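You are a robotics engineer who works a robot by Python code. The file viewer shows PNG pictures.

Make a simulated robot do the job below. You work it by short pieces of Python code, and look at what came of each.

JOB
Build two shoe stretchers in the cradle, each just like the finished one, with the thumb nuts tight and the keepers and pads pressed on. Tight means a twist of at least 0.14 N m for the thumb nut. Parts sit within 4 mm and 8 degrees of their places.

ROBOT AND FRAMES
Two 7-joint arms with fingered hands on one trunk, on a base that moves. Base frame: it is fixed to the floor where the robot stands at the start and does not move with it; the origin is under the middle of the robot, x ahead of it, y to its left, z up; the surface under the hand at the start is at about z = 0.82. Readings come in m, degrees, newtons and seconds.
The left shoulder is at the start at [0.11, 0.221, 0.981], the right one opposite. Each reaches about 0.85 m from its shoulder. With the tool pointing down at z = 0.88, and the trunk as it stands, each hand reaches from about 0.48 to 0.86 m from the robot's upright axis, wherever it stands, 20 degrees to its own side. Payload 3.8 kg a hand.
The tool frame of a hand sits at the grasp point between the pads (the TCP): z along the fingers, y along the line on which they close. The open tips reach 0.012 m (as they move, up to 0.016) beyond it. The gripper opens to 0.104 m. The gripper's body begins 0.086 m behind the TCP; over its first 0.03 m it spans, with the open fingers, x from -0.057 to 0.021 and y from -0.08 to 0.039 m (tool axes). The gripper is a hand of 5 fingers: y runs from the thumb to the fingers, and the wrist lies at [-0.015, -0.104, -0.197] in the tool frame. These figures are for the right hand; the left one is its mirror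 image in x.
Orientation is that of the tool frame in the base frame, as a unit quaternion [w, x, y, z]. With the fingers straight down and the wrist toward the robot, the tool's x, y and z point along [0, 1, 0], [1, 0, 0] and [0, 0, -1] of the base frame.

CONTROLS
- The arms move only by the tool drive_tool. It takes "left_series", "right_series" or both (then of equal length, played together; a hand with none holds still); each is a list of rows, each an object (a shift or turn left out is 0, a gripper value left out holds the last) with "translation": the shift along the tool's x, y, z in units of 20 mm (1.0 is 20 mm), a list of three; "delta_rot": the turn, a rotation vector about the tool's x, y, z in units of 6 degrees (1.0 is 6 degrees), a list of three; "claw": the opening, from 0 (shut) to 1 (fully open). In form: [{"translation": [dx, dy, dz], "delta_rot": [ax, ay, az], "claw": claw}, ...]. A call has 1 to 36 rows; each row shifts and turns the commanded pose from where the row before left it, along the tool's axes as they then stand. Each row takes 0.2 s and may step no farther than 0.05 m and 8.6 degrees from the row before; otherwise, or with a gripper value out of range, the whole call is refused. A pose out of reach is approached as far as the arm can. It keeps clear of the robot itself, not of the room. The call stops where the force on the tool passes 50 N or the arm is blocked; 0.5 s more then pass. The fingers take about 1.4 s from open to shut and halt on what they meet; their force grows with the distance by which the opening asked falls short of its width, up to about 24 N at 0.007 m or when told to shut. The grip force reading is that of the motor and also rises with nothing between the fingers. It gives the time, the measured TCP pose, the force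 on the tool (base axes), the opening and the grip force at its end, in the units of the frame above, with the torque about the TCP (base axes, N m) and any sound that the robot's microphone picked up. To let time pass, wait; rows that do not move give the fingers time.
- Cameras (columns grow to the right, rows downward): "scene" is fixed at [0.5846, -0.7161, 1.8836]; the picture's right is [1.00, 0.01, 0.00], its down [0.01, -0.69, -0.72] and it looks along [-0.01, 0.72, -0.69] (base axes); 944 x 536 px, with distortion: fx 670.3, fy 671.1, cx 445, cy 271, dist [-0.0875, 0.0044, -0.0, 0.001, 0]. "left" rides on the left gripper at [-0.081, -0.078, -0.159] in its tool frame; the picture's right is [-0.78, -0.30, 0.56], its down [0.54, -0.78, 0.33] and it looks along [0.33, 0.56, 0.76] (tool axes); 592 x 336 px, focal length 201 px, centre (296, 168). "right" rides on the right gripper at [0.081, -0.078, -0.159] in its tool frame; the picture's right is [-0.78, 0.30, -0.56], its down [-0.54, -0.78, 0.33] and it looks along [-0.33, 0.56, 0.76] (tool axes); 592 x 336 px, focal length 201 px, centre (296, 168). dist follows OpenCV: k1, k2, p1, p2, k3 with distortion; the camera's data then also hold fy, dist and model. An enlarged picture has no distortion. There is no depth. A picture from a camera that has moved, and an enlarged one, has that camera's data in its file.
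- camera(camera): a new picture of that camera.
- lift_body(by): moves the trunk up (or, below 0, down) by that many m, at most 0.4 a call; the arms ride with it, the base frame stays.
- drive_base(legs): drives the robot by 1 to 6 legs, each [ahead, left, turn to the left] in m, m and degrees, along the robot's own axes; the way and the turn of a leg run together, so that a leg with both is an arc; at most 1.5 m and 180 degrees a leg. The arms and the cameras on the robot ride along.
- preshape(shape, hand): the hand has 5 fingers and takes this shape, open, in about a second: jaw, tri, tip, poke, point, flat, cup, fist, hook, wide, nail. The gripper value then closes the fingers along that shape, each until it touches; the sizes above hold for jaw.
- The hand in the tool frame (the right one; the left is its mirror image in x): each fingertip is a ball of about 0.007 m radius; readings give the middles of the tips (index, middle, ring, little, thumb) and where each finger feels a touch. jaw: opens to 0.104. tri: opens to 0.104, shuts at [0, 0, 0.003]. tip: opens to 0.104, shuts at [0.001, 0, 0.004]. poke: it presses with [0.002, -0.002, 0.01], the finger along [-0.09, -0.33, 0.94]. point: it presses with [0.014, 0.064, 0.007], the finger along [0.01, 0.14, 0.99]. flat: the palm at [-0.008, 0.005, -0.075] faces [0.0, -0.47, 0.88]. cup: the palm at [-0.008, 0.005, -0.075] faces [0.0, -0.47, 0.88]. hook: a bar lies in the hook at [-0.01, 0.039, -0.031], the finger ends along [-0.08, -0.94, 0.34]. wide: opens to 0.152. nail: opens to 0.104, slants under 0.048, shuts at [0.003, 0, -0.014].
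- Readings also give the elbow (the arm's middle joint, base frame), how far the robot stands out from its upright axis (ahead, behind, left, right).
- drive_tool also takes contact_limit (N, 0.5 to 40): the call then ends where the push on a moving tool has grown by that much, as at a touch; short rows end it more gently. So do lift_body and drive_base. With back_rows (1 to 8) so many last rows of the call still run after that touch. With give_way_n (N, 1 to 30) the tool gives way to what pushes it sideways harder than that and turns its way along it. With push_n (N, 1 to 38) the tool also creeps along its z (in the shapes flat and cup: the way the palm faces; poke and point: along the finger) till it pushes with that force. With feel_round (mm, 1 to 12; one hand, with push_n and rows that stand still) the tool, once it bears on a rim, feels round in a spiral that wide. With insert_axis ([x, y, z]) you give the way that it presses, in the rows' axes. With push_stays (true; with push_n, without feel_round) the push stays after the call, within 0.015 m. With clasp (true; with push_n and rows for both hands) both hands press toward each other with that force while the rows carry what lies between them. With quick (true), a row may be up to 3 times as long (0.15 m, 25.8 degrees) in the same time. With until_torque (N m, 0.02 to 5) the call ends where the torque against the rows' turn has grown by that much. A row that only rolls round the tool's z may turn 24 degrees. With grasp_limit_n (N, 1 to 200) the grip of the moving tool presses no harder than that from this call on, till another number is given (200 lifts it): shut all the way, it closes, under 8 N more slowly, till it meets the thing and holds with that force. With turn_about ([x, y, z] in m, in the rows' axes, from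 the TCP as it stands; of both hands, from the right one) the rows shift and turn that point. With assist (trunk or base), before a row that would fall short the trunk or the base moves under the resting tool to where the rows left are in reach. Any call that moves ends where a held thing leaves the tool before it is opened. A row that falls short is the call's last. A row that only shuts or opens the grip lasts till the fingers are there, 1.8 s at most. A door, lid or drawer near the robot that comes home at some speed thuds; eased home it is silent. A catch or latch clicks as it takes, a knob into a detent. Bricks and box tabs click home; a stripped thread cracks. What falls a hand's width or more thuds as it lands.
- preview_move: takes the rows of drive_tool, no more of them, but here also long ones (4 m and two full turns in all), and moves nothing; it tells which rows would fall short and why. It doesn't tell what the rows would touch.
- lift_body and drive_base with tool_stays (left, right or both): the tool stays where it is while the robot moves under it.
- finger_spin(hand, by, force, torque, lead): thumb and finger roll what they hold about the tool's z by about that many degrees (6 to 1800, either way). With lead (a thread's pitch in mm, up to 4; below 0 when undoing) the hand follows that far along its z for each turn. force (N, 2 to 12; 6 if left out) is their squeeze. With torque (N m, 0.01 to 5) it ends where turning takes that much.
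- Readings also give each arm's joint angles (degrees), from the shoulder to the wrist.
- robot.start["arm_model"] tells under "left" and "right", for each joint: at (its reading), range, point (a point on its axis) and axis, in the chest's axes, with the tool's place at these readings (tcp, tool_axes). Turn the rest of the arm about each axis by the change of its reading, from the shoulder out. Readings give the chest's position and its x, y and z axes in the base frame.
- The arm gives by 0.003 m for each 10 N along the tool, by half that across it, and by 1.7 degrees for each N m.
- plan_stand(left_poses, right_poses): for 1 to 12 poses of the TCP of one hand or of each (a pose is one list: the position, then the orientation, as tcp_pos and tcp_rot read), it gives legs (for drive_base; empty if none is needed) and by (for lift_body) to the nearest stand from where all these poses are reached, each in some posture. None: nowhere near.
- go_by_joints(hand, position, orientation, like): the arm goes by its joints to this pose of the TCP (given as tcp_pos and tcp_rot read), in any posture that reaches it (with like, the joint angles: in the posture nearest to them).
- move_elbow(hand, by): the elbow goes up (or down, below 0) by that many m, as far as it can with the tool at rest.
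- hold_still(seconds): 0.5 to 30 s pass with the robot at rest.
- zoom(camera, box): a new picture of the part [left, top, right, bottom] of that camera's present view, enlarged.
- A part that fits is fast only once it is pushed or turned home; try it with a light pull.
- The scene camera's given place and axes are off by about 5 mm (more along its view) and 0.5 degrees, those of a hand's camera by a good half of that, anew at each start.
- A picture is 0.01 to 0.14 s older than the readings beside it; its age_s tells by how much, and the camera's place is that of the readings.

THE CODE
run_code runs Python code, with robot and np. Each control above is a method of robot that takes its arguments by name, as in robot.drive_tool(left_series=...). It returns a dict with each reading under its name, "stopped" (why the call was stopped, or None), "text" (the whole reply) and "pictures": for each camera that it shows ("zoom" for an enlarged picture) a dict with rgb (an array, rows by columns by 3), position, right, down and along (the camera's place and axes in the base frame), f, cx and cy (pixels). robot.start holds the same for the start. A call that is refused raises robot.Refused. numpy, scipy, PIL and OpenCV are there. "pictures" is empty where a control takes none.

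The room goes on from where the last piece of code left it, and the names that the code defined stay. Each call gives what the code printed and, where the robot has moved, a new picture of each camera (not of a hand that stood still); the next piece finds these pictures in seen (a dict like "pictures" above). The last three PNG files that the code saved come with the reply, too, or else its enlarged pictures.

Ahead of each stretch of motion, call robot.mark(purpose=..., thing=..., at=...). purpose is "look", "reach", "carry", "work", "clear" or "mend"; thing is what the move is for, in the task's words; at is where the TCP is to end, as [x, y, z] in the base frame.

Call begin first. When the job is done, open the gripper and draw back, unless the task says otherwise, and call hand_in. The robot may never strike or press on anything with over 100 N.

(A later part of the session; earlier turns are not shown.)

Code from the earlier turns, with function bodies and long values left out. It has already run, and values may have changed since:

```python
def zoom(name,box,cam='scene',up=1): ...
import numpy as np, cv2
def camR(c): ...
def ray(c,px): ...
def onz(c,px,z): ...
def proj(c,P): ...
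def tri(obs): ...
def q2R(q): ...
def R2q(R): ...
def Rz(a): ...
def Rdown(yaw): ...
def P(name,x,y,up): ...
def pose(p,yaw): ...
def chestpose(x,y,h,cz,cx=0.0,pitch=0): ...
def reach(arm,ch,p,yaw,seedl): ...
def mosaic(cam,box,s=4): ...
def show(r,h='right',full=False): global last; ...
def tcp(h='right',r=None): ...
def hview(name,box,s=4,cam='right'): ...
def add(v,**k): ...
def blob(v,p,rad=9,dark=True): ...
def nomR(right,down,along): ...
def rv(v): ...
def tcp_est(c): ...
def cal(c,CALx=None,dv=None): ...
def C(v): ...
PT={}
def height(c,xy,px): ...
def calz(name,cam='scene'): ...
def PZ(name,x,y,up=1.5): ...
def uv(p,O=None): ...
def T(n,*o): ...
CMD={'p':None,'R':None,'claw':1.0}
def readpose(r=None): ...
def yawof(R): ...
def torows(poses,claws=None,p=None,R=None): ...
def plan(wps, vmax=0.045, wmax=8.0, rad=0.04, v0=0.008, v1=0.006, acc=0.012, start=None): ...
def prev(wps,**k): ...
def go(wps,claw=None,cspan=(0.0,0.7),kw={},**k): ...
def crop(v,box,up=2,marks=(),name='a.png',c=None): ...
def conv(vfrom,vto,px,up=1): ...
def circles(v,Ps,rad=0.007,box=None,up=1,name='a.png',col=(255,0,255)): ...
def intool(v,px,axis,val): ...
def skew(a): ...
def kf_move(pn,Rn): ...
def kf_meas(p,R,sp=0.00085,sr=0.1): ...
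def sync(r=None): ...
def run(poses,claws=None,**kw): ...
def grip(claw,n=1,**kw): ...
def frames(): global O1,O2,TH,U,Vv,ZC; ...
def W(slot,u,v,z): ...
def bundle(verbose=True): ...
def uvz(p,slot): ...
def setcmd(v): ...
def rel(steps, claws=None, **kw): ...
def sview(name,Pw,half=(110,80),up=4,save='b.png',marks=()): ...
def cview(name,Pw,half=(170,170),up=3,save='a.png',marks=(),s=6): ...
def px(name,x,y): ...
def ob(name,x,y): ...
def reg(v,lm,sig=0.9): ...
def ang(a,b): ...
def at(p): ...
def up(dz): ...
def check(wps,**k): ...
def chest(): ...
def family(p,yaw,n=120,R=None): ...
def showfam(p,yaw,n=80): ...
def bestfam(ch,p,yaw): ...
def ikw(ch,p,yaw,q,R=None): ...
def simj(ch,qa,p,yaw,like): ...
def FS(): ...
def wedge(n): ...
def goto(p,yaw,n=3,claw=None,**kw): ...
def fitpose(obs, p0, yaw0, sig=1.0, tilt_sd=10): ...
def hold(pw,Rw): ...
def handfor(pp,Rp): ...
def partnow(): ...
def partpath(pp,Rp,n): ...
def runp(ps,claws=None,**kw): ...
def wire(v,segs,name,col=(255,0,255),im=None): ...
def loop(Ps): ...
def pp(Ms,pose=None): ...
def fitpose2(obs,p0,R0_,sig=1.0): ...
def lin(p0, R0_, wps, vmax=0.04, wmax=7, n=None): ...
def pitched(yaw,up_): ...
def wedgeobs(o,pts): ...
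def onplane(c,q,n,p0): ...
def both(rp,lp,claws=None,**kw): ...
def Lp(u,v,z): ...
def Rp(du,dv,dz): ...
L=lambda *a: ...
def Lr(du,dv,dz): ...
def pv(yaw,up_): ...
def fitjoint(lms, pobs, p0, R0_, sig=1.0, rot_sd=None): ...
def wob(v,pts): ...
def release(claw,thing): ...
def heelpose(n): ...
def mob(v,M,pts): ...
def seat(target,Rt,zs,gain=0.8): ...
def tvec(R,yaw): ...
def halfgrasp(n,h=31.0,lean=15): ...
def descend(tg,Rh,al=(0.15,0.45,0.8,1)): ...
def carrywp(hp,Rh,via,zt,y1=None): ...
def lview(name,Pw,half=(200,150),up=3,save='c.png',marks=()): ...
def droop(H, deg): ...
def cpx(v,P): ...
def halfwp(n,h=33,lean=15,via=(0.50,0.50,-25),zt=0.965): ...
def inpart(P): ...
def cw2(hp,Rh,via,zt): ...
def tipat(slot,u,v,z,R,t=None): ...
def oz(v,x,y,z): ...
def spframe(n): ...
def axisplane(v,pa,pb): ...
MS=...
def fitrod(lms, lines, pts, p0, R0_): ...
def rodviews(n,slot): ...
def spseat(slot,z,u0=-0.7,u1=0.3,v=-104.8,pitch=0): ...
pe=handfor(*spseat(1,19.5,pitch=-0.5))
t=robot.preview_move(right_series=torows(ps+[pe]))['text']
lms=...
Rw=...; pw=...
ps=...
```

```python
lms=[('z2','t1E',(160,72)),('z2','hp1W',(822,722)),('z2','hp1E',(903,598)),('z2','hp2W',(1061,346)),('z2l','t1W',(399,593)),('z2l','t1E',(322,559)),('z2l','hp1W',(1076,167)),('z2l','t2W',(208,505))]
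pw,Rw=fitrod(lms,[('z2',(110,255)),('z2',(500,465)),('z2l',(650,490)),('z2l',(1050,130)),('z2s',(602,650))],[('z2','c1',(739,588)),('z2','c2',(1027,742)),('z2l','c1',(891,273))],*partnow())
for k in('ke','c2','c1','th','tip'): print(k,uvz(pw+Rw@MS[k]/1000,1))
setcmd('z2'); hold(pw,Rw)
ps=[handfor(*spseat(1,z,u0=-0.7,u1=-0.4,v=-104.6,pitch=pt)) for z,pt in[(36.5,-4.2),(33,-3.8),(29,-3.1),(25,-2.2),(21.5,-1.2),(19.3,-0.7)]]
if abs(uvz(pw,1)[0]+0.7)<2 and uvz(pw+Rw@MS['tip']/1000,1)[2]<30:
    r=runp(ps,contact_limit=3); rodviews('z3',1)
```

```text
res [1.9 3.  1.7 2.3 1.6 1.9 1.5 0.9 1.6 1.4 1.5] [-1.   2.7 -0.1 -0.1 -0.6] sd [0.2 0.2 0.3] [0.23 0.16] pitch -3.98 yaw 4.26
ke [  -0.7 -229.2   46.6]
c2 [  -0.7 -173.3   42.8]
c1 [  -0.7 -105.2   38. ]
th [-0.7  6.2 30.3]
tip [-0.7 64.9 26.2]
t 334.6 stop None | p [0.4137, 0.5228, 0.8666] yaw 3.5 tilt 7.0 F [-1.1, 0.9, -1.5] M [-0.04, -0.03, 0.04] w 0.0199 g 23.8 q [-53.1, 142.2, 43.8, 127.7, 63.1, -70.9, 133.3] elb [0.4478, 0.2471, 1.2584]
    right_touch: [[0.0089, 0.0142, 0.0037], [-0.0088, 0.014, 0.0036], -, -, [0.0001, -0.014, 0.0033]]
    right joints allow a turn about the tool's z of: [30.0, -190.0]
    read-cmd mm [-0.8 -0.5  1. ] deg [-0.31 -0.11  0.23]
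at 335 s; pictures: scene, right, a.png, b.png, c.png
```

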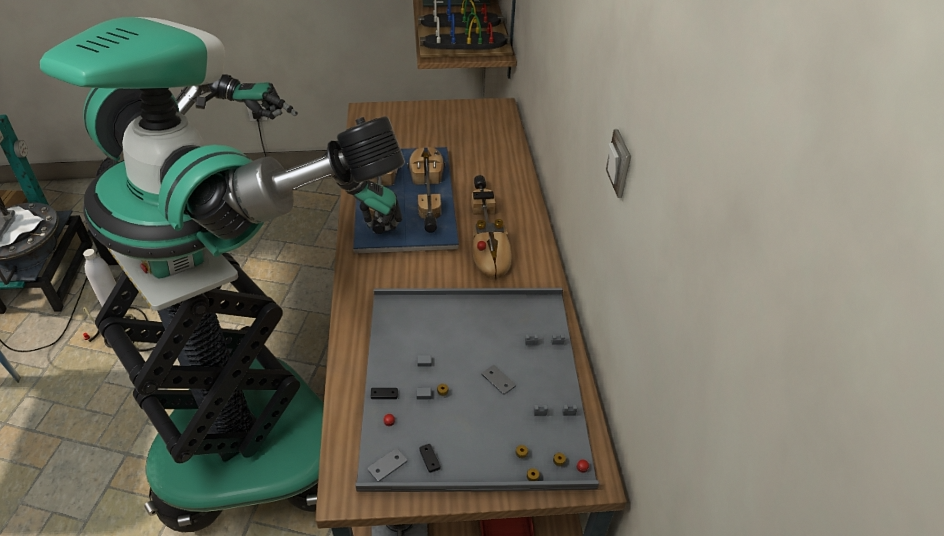

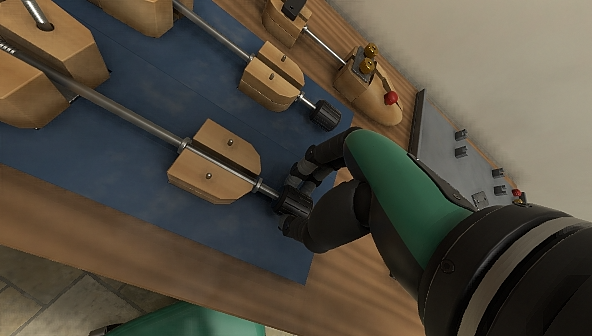

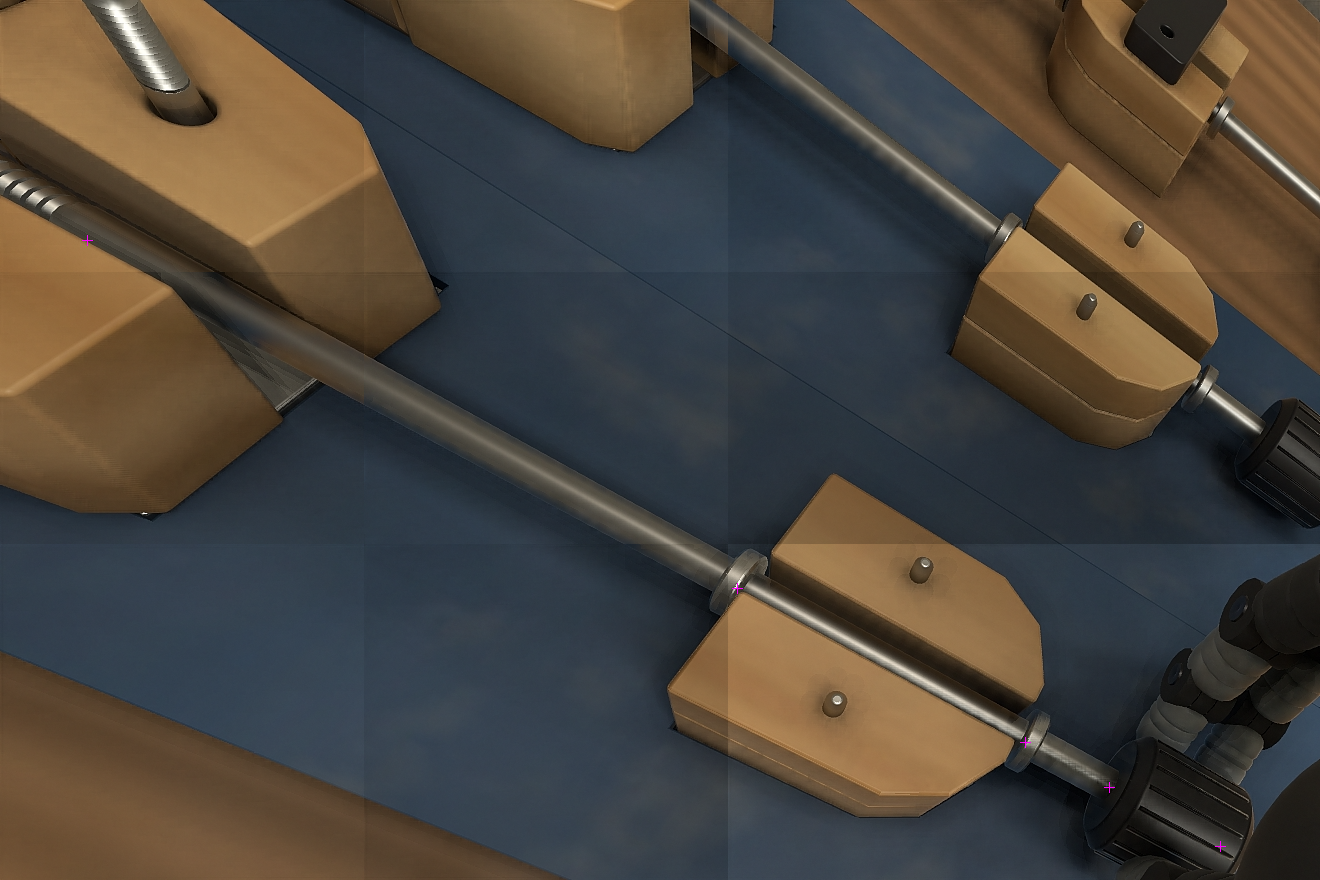

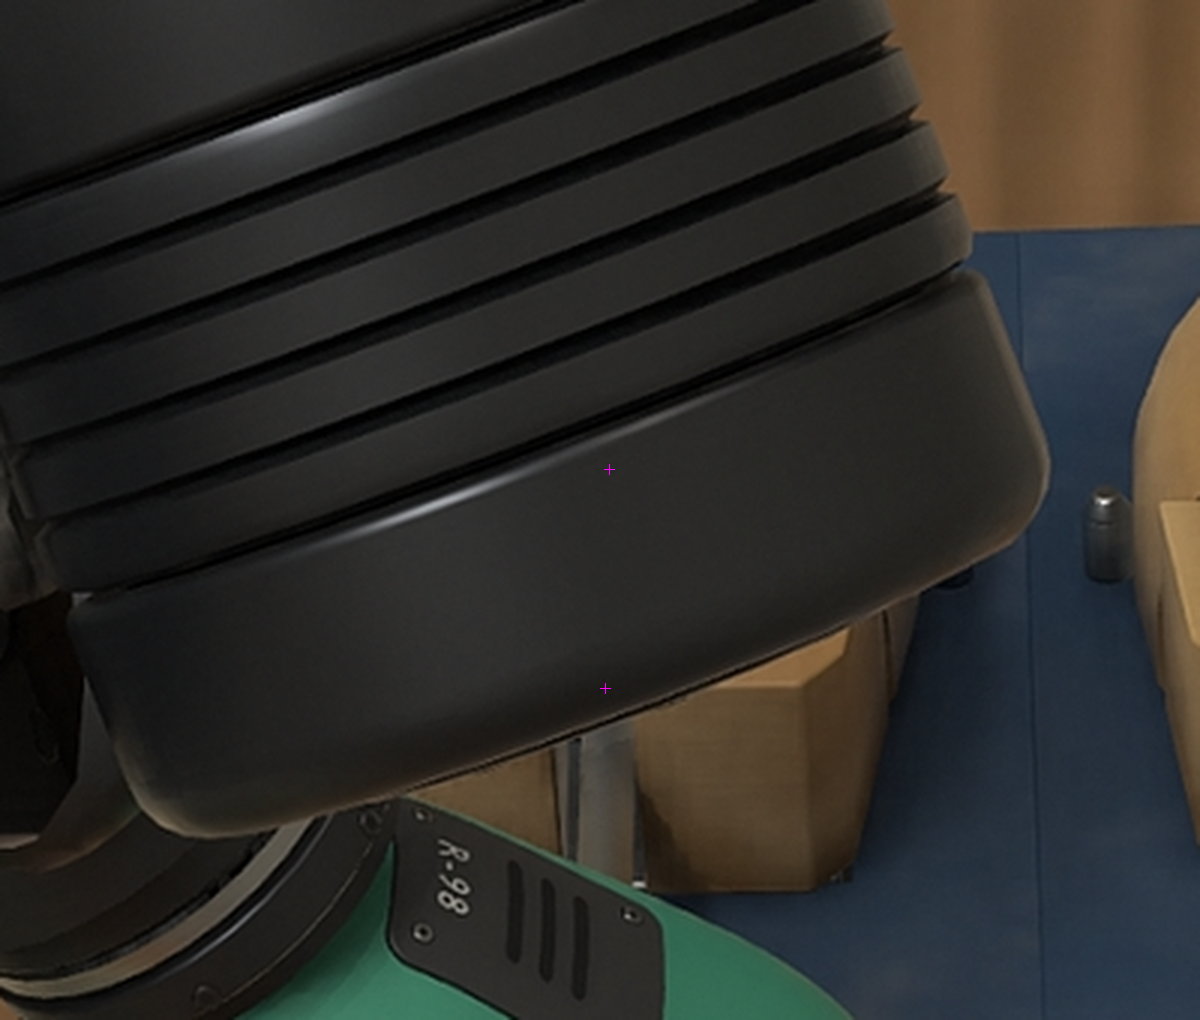

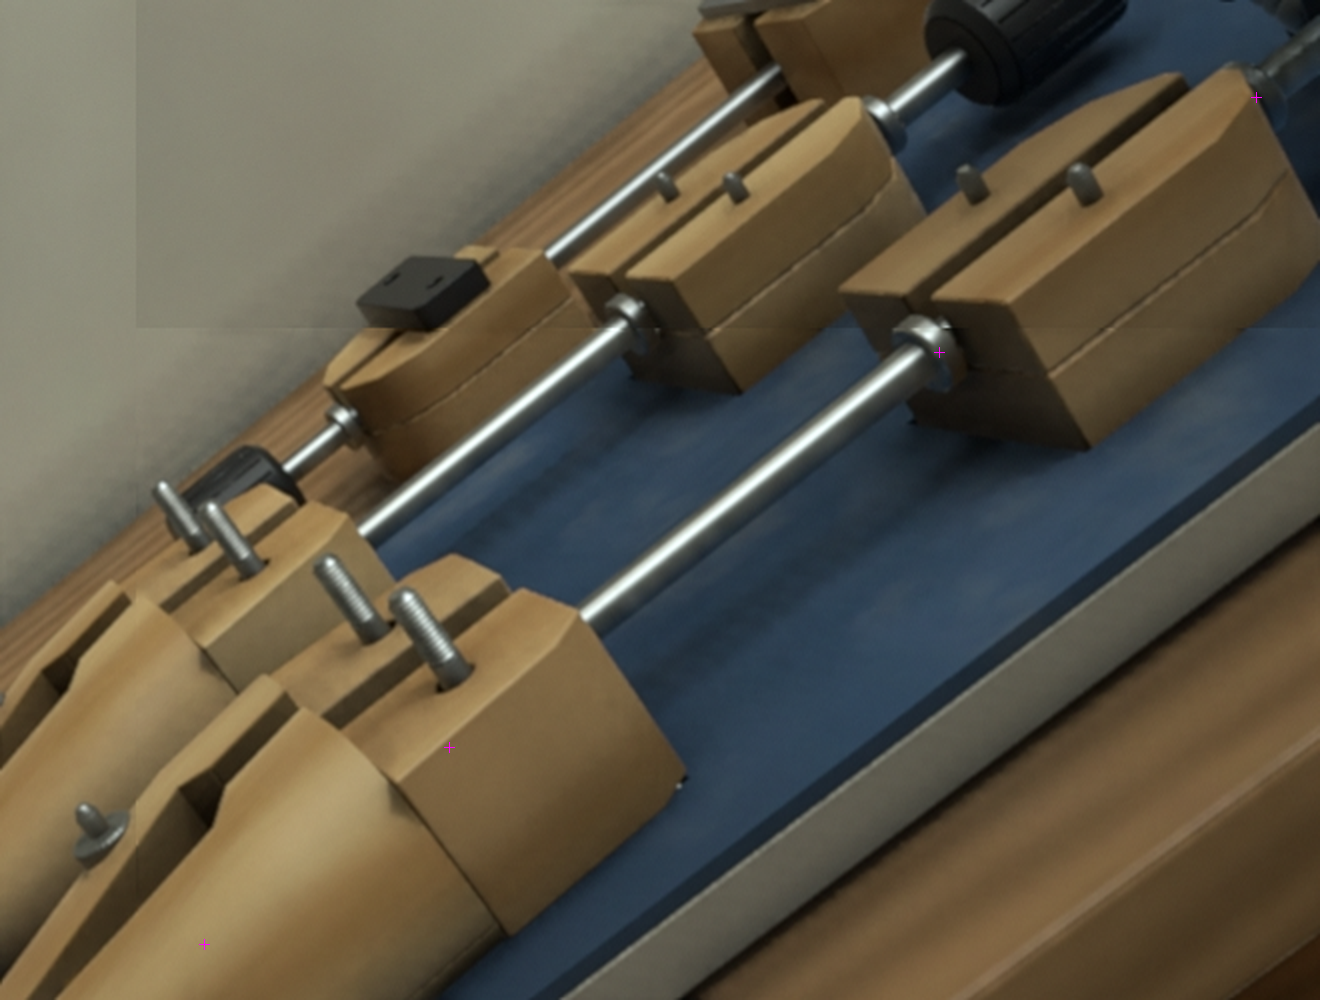

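```python
ok=release(0.38,'spindle')
sview('S1v',np.array([0.683,0.089,0.832]),(170,130),3.5,'a.png',marks=[PT['s1a'],PT['s1b']])
sview('S2v',np.array([0.477,-0.103,0.832]),(200,140),3,'b.png',marks=[PT['s2a'],PT['s2b']])
sview('Fv',np.array([0.68,0.51,0.87]),(170,170),3,'c.png')
```

```text
t 336.3 stop None | p [0.4137, 0.5227, 0.867] yaw 3.4 tilt 7.0 F [-0.5, -0.3, -0.5] M [0.03, 0.0, 0.02] w 0.038 g 0.0 q [-53.1, 142.1, 43.8, 127.8, 63.1, -71.0, 133.3] elb [0.4478, 0.2471, 1.2584]
    left_mean force: [-0.04, -0.02, -0.04]
    right_mean force: [0.06, 0.01, -0.53]
    right joints allow a turn about the tool's z of: [30.0, -190.0]
at 336 s; pictures: scene, right, a.png, b.png, c.png
```

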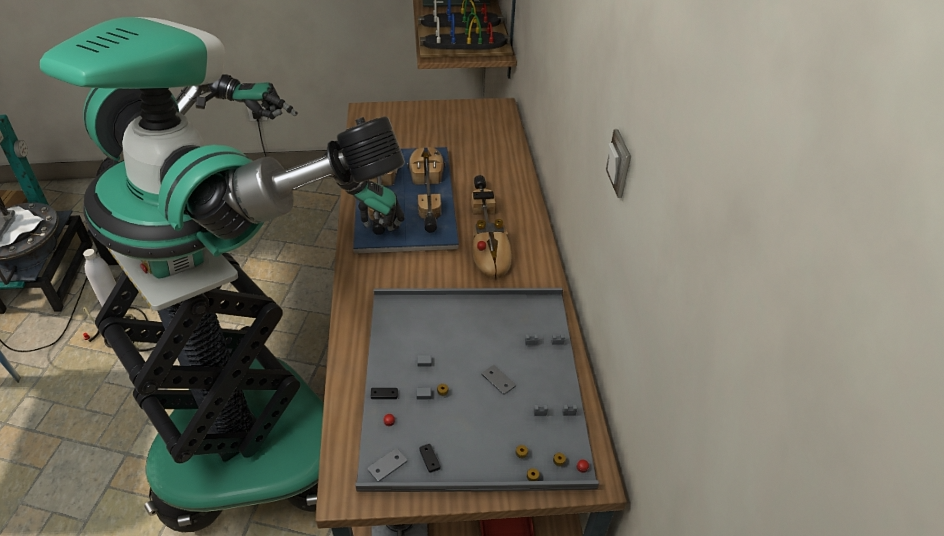

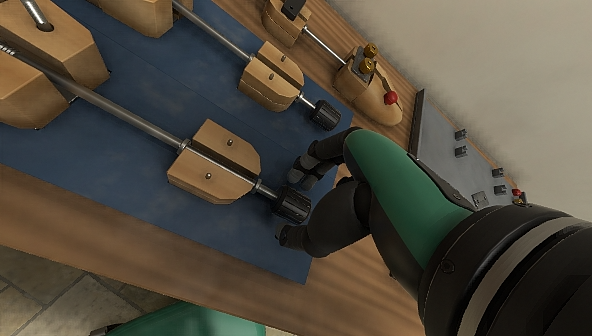

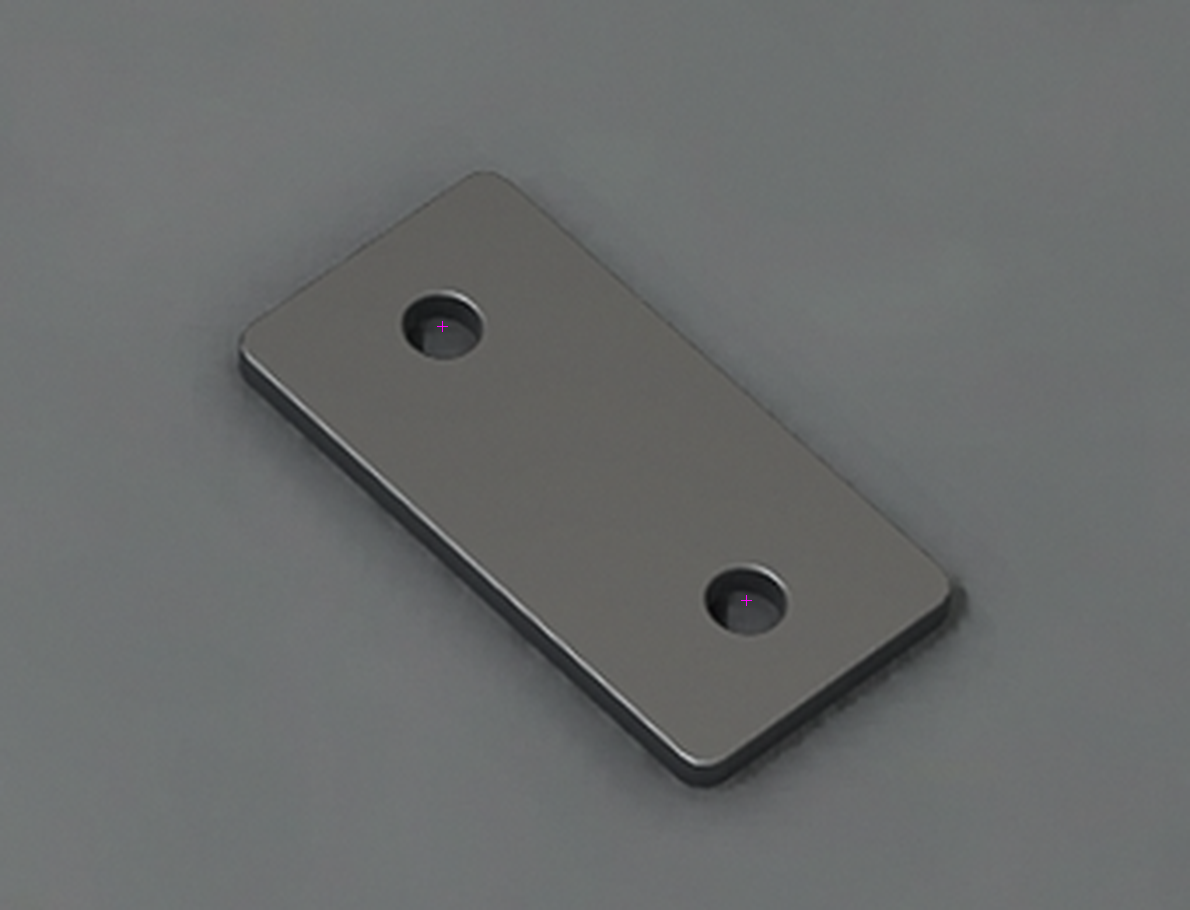

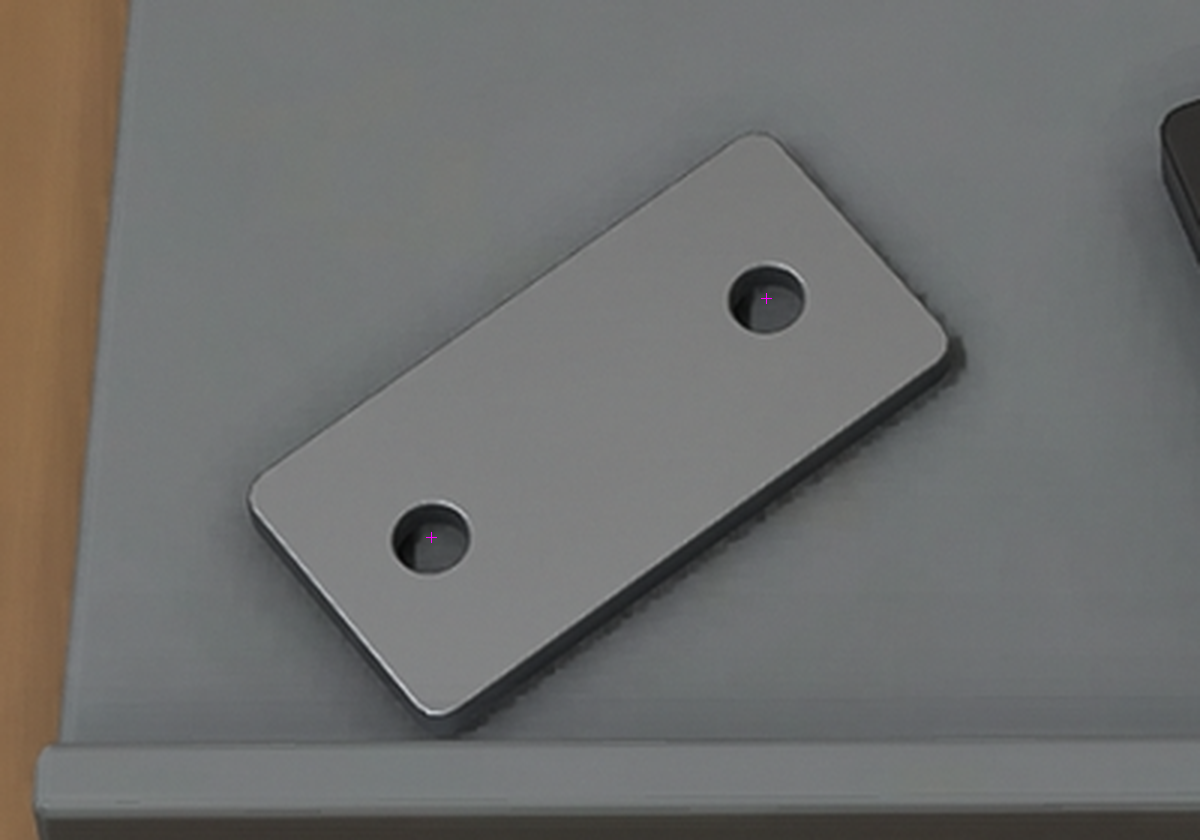

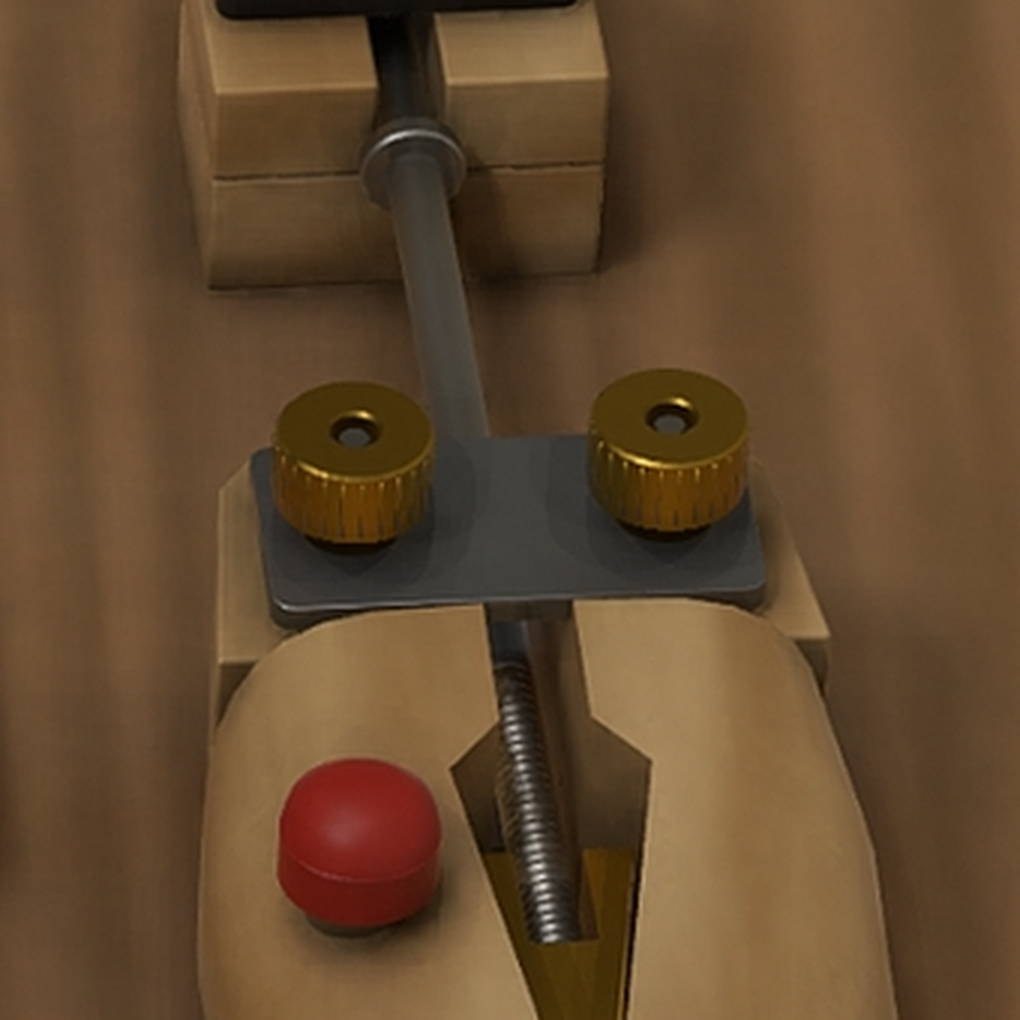

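```python
def platefr(a,b,z):
    c=(a+b)/2; d=b-a; return np.r_[c[:2],z],np.degrees(np.arctan2(d[1],d[0]))
cS1,aS1=platefr(oz('S1v',442,326,0.8321),oz('S1v',746,600,0.8321),0.8321); cS2,aS2=platefr(oz('S2v',431,538,0.8321),oz('S2v',766,298,0.8321),0.8321); print(cS1,aS1,cS2,aS2)
for q in[(700,346),(470,560),(350,253),(830,680),(402,326),(484,326)]: print((Rz(aS1).T@(oz('S1v',*q,0.8321)-cS1)*1000).round(1))
yh=aS1+90; Rh=Rdown(yh); hov=np.r_[cS1[:2],0.885]
wp=[(CMD['p']+[0,0,0.055],CMD['yaw'],tvec(CMD['R'],CMD['yaw'])),(np.array([0.56,0.36,0.94]),15),(np.r_[hov[:2]+[-0.01,0.03],0.915],yh-3),(hov,yh)]
print(check(wp+[(np.r_[cS1[:2],0.83],yh)]))
```

```text
[0.6826 0.0887 0.8321] -49.5219026555955 [ 0.4766 -0.1025  0.8321] 40.71575104551488
[-3.5 17.3 -0. ]
[  1.  -16.8  -0. ]
[-33.1  -0.8  -0. ]
[32.7 -0.3 -0. ]
[-23.4  -2.9  -0. ]
[-18.4   3.1  -0. ]
True
at 336 s; pictures: scene
```

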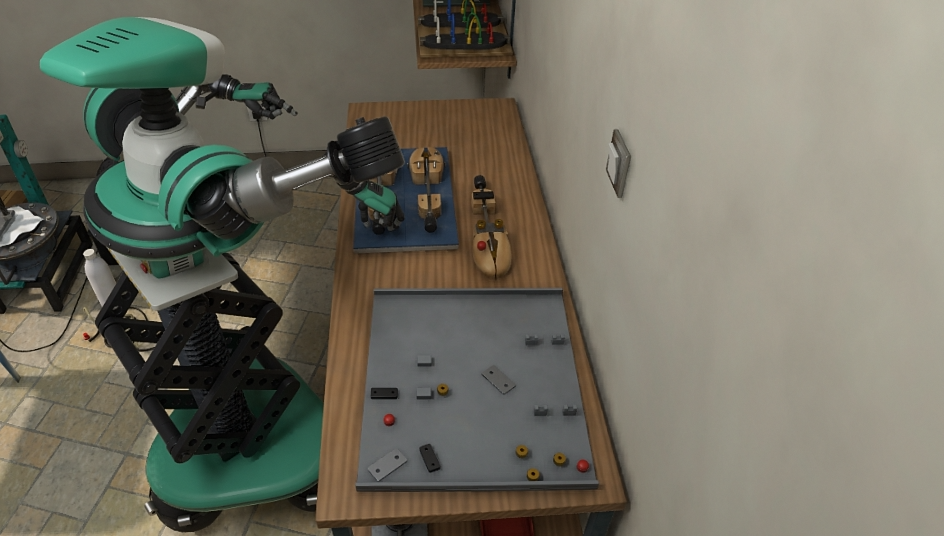

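```python
robot.mark(purpose='reach',thing='strap',at=at(np.r_[cS1[:2],0.832]))
r=go(wp)
if not r['stopped']:
    r=robot.preshape(shape='nail',hand='right'); show(r); CMD['claw']=1.0; print(r['right_fingertips'])
    ps=descend(np.r_[cS1[:2],0.853],Rh,al=(0.1,0.3,0.55,0.8,0.95,1))
    r=runp(ps,[0.85,0.7,0.55,0.42,0.42,0.42]); print(r['right_fingertips'])
    cview('A0',cS1,(380,300),1.7,'a.png',marks=[PT['s1a'],PT['s1b']])
    sview('A0s',cS1+[0,0,0.01],(200,150),3,'b.png',marks=[PT['s1a'],PT['s1b']])
    sview('A0c',W(2,-60,-60,ZC+0.02),(330,265),2,'c.png')
```

```text
t 340.2 stop None | p [0.6816, 0.0871, 0.8861] yaw 40.5 tilt 0.2 F [0.2, -0.5, -1.0] M [0.03, -0.03, -0.02] w 0.038 g 0.0 q [-26.8, 54.5, 56.3, 86.9, 78.7, -71.2, -32.2] elb [0.2882, -0.0186, 1.0228]
    right joints allow a turn about the tool's z of: [140.0, -50.0]
    read-cmd mm [-1.  -1.6  1.1] deg [-0.21  0.1  -0.02]
t 341.1 stop None | p [0.6816, 0.087, 0.8862] yaw 40.5 tilt 0.4 F [-0.3, 0.0, 0.3] M [0.0, -0.02, 0.02] w 0.0986 g 0.1 q [-26.8, 54.5, 56.4, 86.9, 78.7, -71.2, -32.2] elb [0.2882, -0.0186, 1.0228]
[[0.0006, 0.0576, 0.0031], [-0.0094, -0.0038, -0.0421], [-0.0251, -0.0064, -0.0549], [-0.0361, -0.0094, -0.0624], [0.0005, -0.0594, 0.0018]]
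t 342.8 stop None | p [0.6826, 0.089, 0.8549] yaw 40.5 tilt 0.4 F [-0.2, 0.1, -0.3] M [0.02, -0.02, 0.01] w 0.0481 g 9.8 q [-25.6, 53.0, 52.3, 85.2, 78.1, -67.5, -34.2] elb [0.2863, -0.0166, 1.0167]
    right joints allow a turn about the tool's z of: [200.0, -80.0]
    read-cmd mm [0.  0.3 1.9] deg [-0.26  0.25 -0.02]
[[0.0015, 0.0291, -0.0099], [-0.0088, -0.0043, -0.0476], [-0.0249, -0.0076, -0.0564], [-0.0361, -0.0092, -0.0639], [0.0005, -0.0262, -0.0151]]
at 343 s; pictures: scene, right, a.png, b.png, c.png
```

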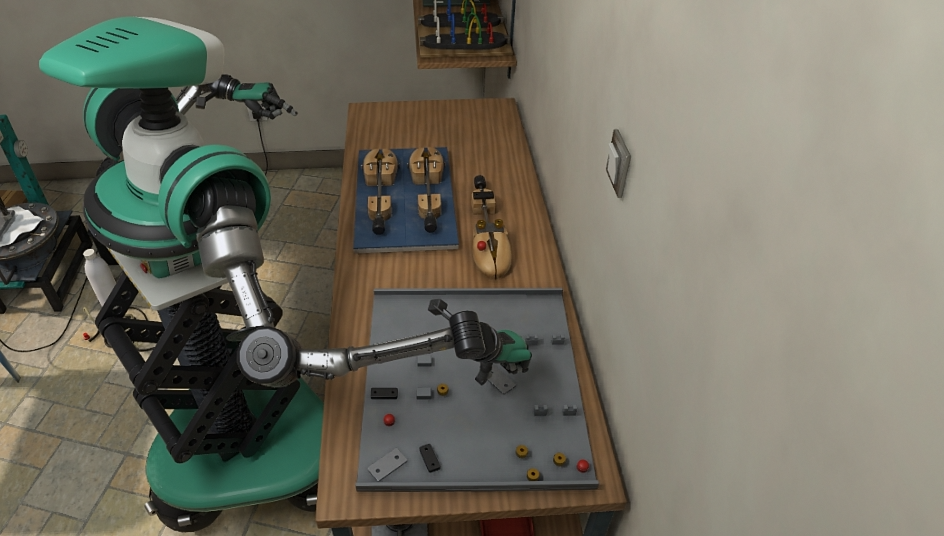

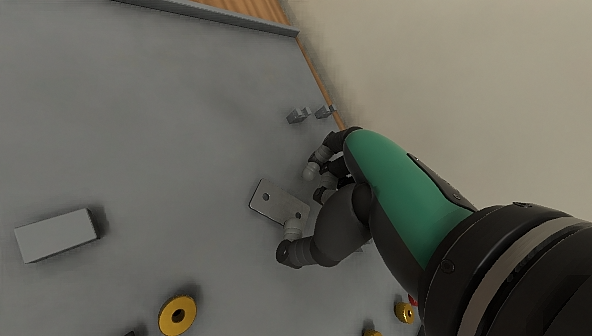

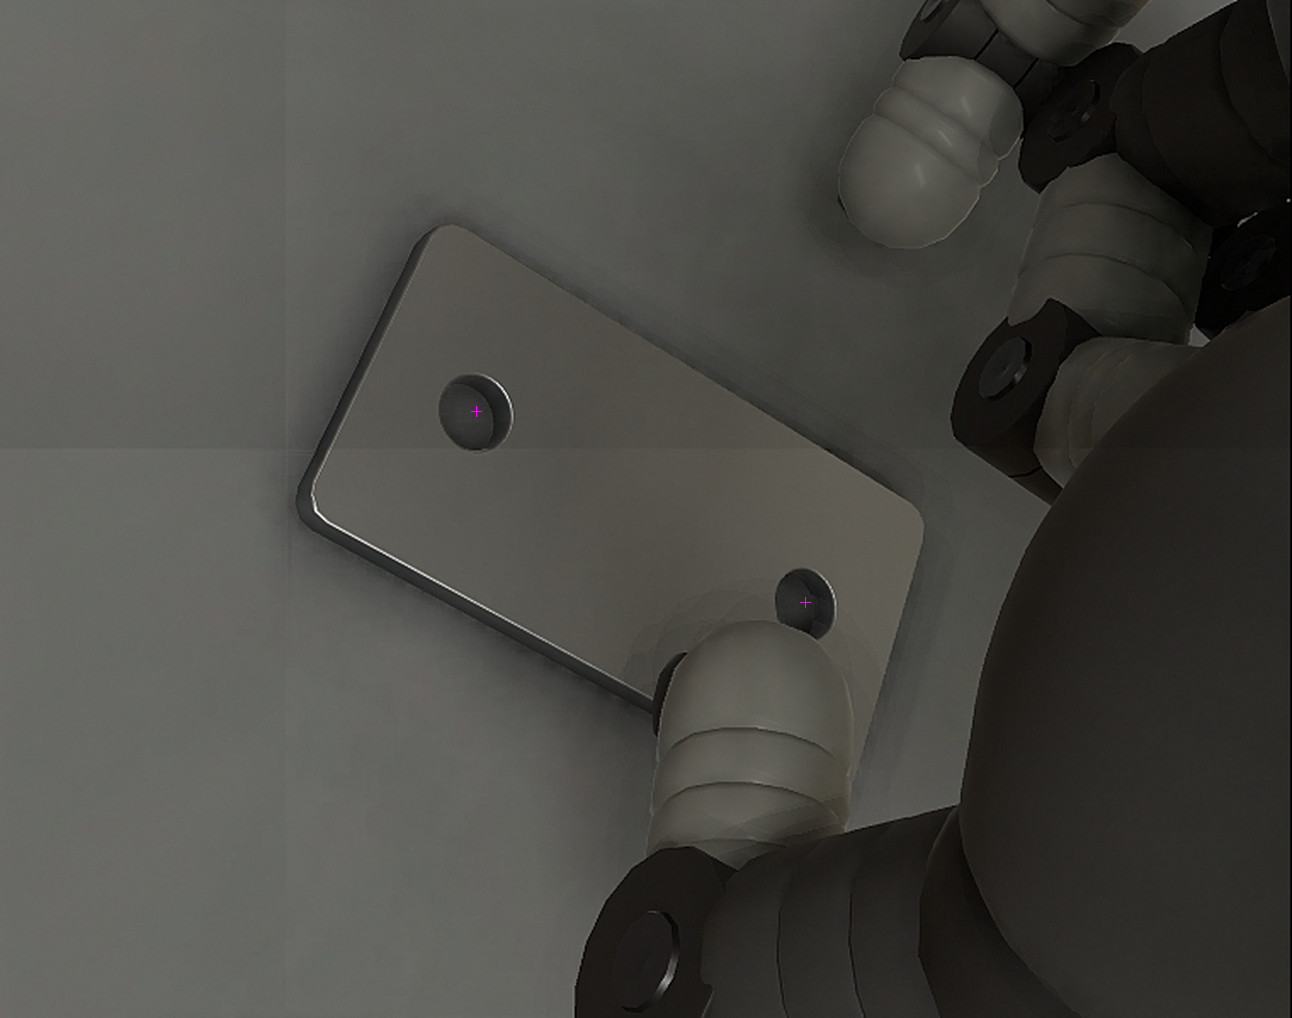

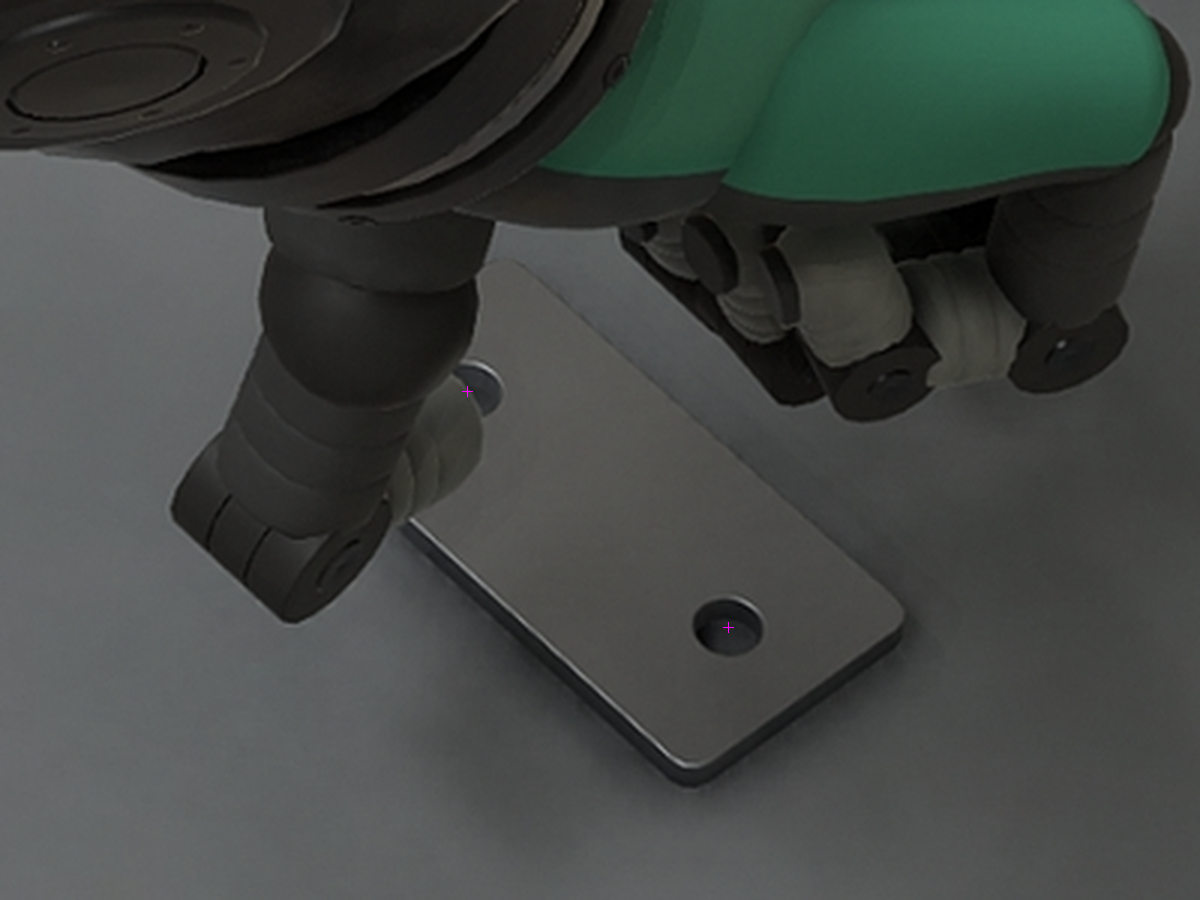

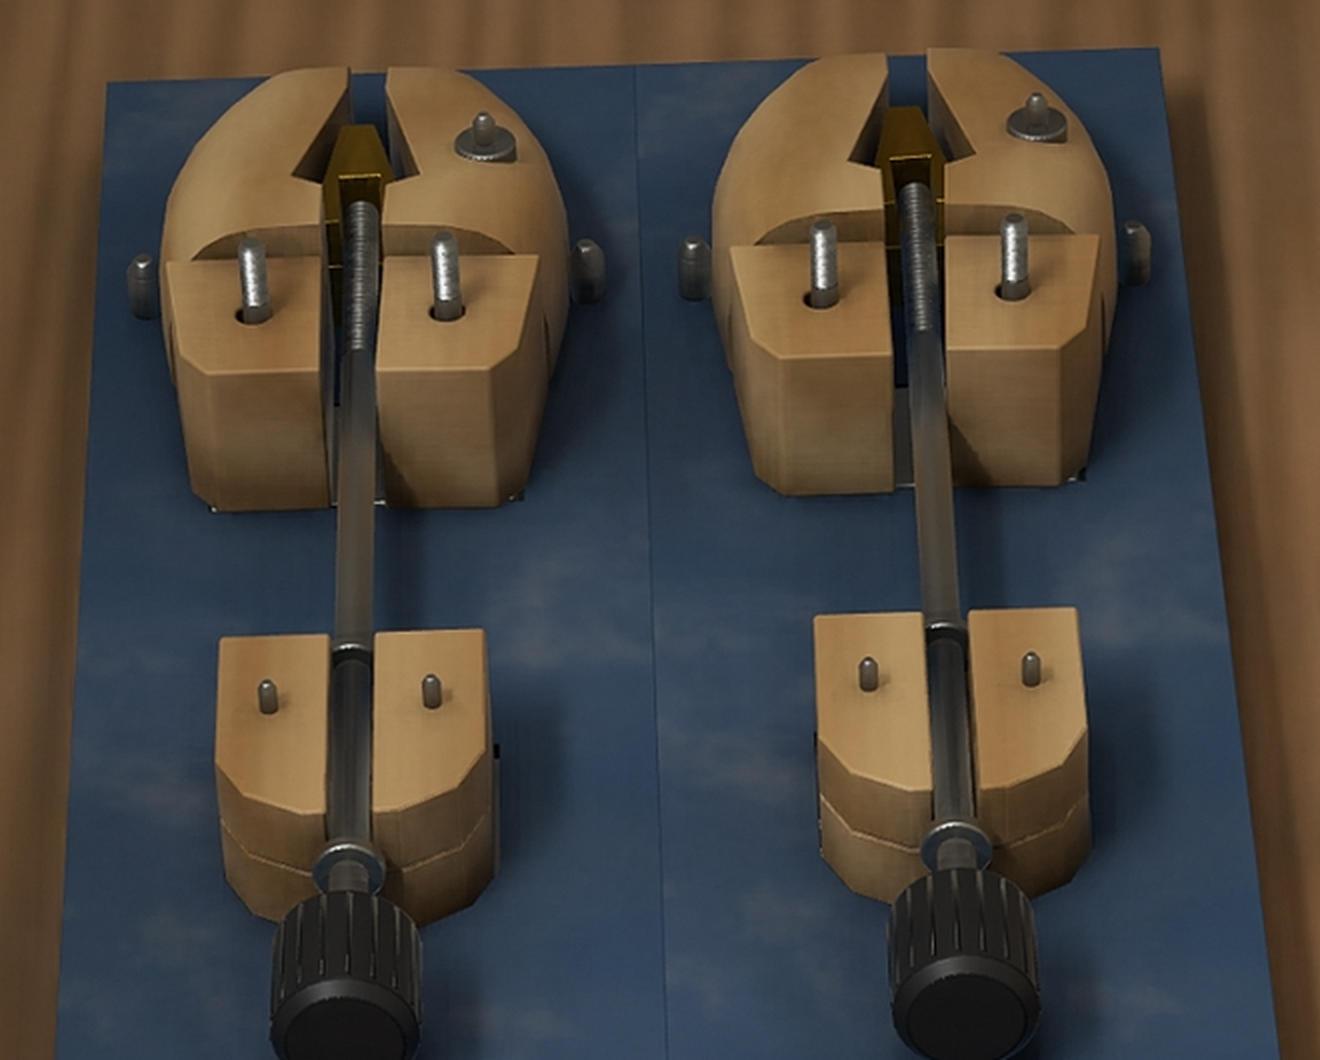

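```python
r=robot.camera(camera='right'); print([k for k in r.keys()]); print(r['text'][:1500])
print(robot.preview_move(right_series=[{'translation':[0,0,0]}])['text'])
```

```text
['stopped', 'text', 'taken', 'pictures']
taken
every row is in reach
right fingertips at the last pose, as now bent (base frame): [[0.703, 0.107, 0.864], [0.685, 0.079, 0.902], [0.693, 0.065, 0.91], [0.7, 0.056, 0.917], [0.662, 0.072, 0.868]]
at 343 s; pictures: scene
```

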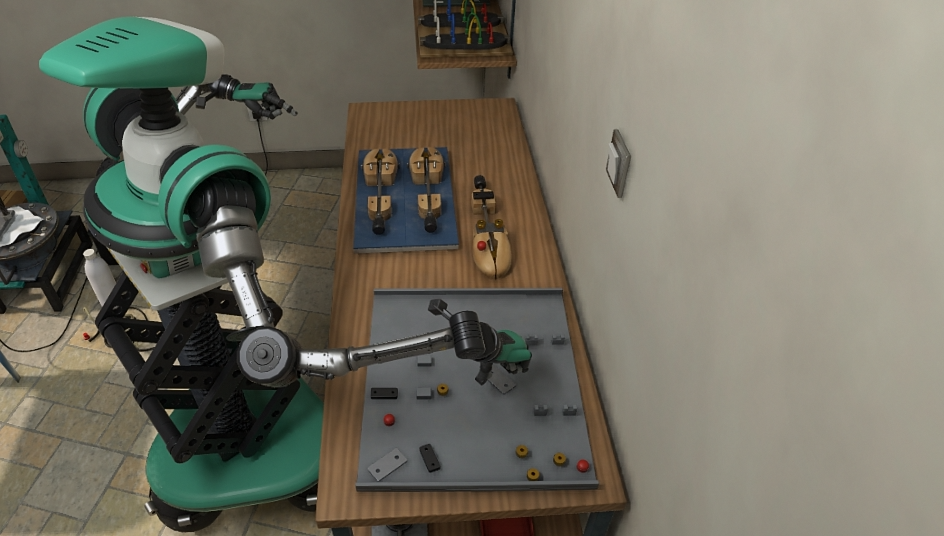

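```python
reg('A0',[('s1a',px('A0',476,412)),('s1b',px('A0',806,603))]); setcmd('A0')
tg=np.r_[cS1[:2],0.8305]-Rh@[0.001,0.001,0]
r=runp(descend(tg,Rh,al=(0.2,0.55,0.85,1))); print(r['right_fingertips'])
cview('A1',cS1,(380,300),1.7,'a.png',marks=[PT['s1a'],PT['s1b']])
sview('A1s',cS1+[0,0,0.01],(200,150),3,'b.png',marks=[PT['s1a'],PT['s1b']])
```

```text
reg A0 [ 0.1  0.1 -0.1] [ 0.01  0.   -0.01] res [ 0.2 -0.  -0.3  0. ]
t 343.9 stop None | p [0.684, 0.0875, 0.8306] yaw 40.5 tilt 0.5 F [-0.2, -0.1, -0.1] M [0.0, 0.01, -0.03] w 0.0437 g 0.1 q [-24.5, 51.3, 49.9, 83.4, 78.1, -64.9, -36.7] elb [0.2837, -0.0137, 1.0099]
    right joints allow a turn about the tool's z of: [200.0, -70.0]
    read-cmd mm [1.6 0.2 0.1] deg [ 0.37 -0.3  -0.02]
[[0.0011, 0.0296, -0.0143], [-0.0087, -0.0035, -0.0469], [-0.0248, -0.0067, -0.0541], [-0.0356, -0.0078, -0.0623], [0.0011, -0.029, -0.0155]]
at 344 s; pictures: scene, right, a.png, b.png
```

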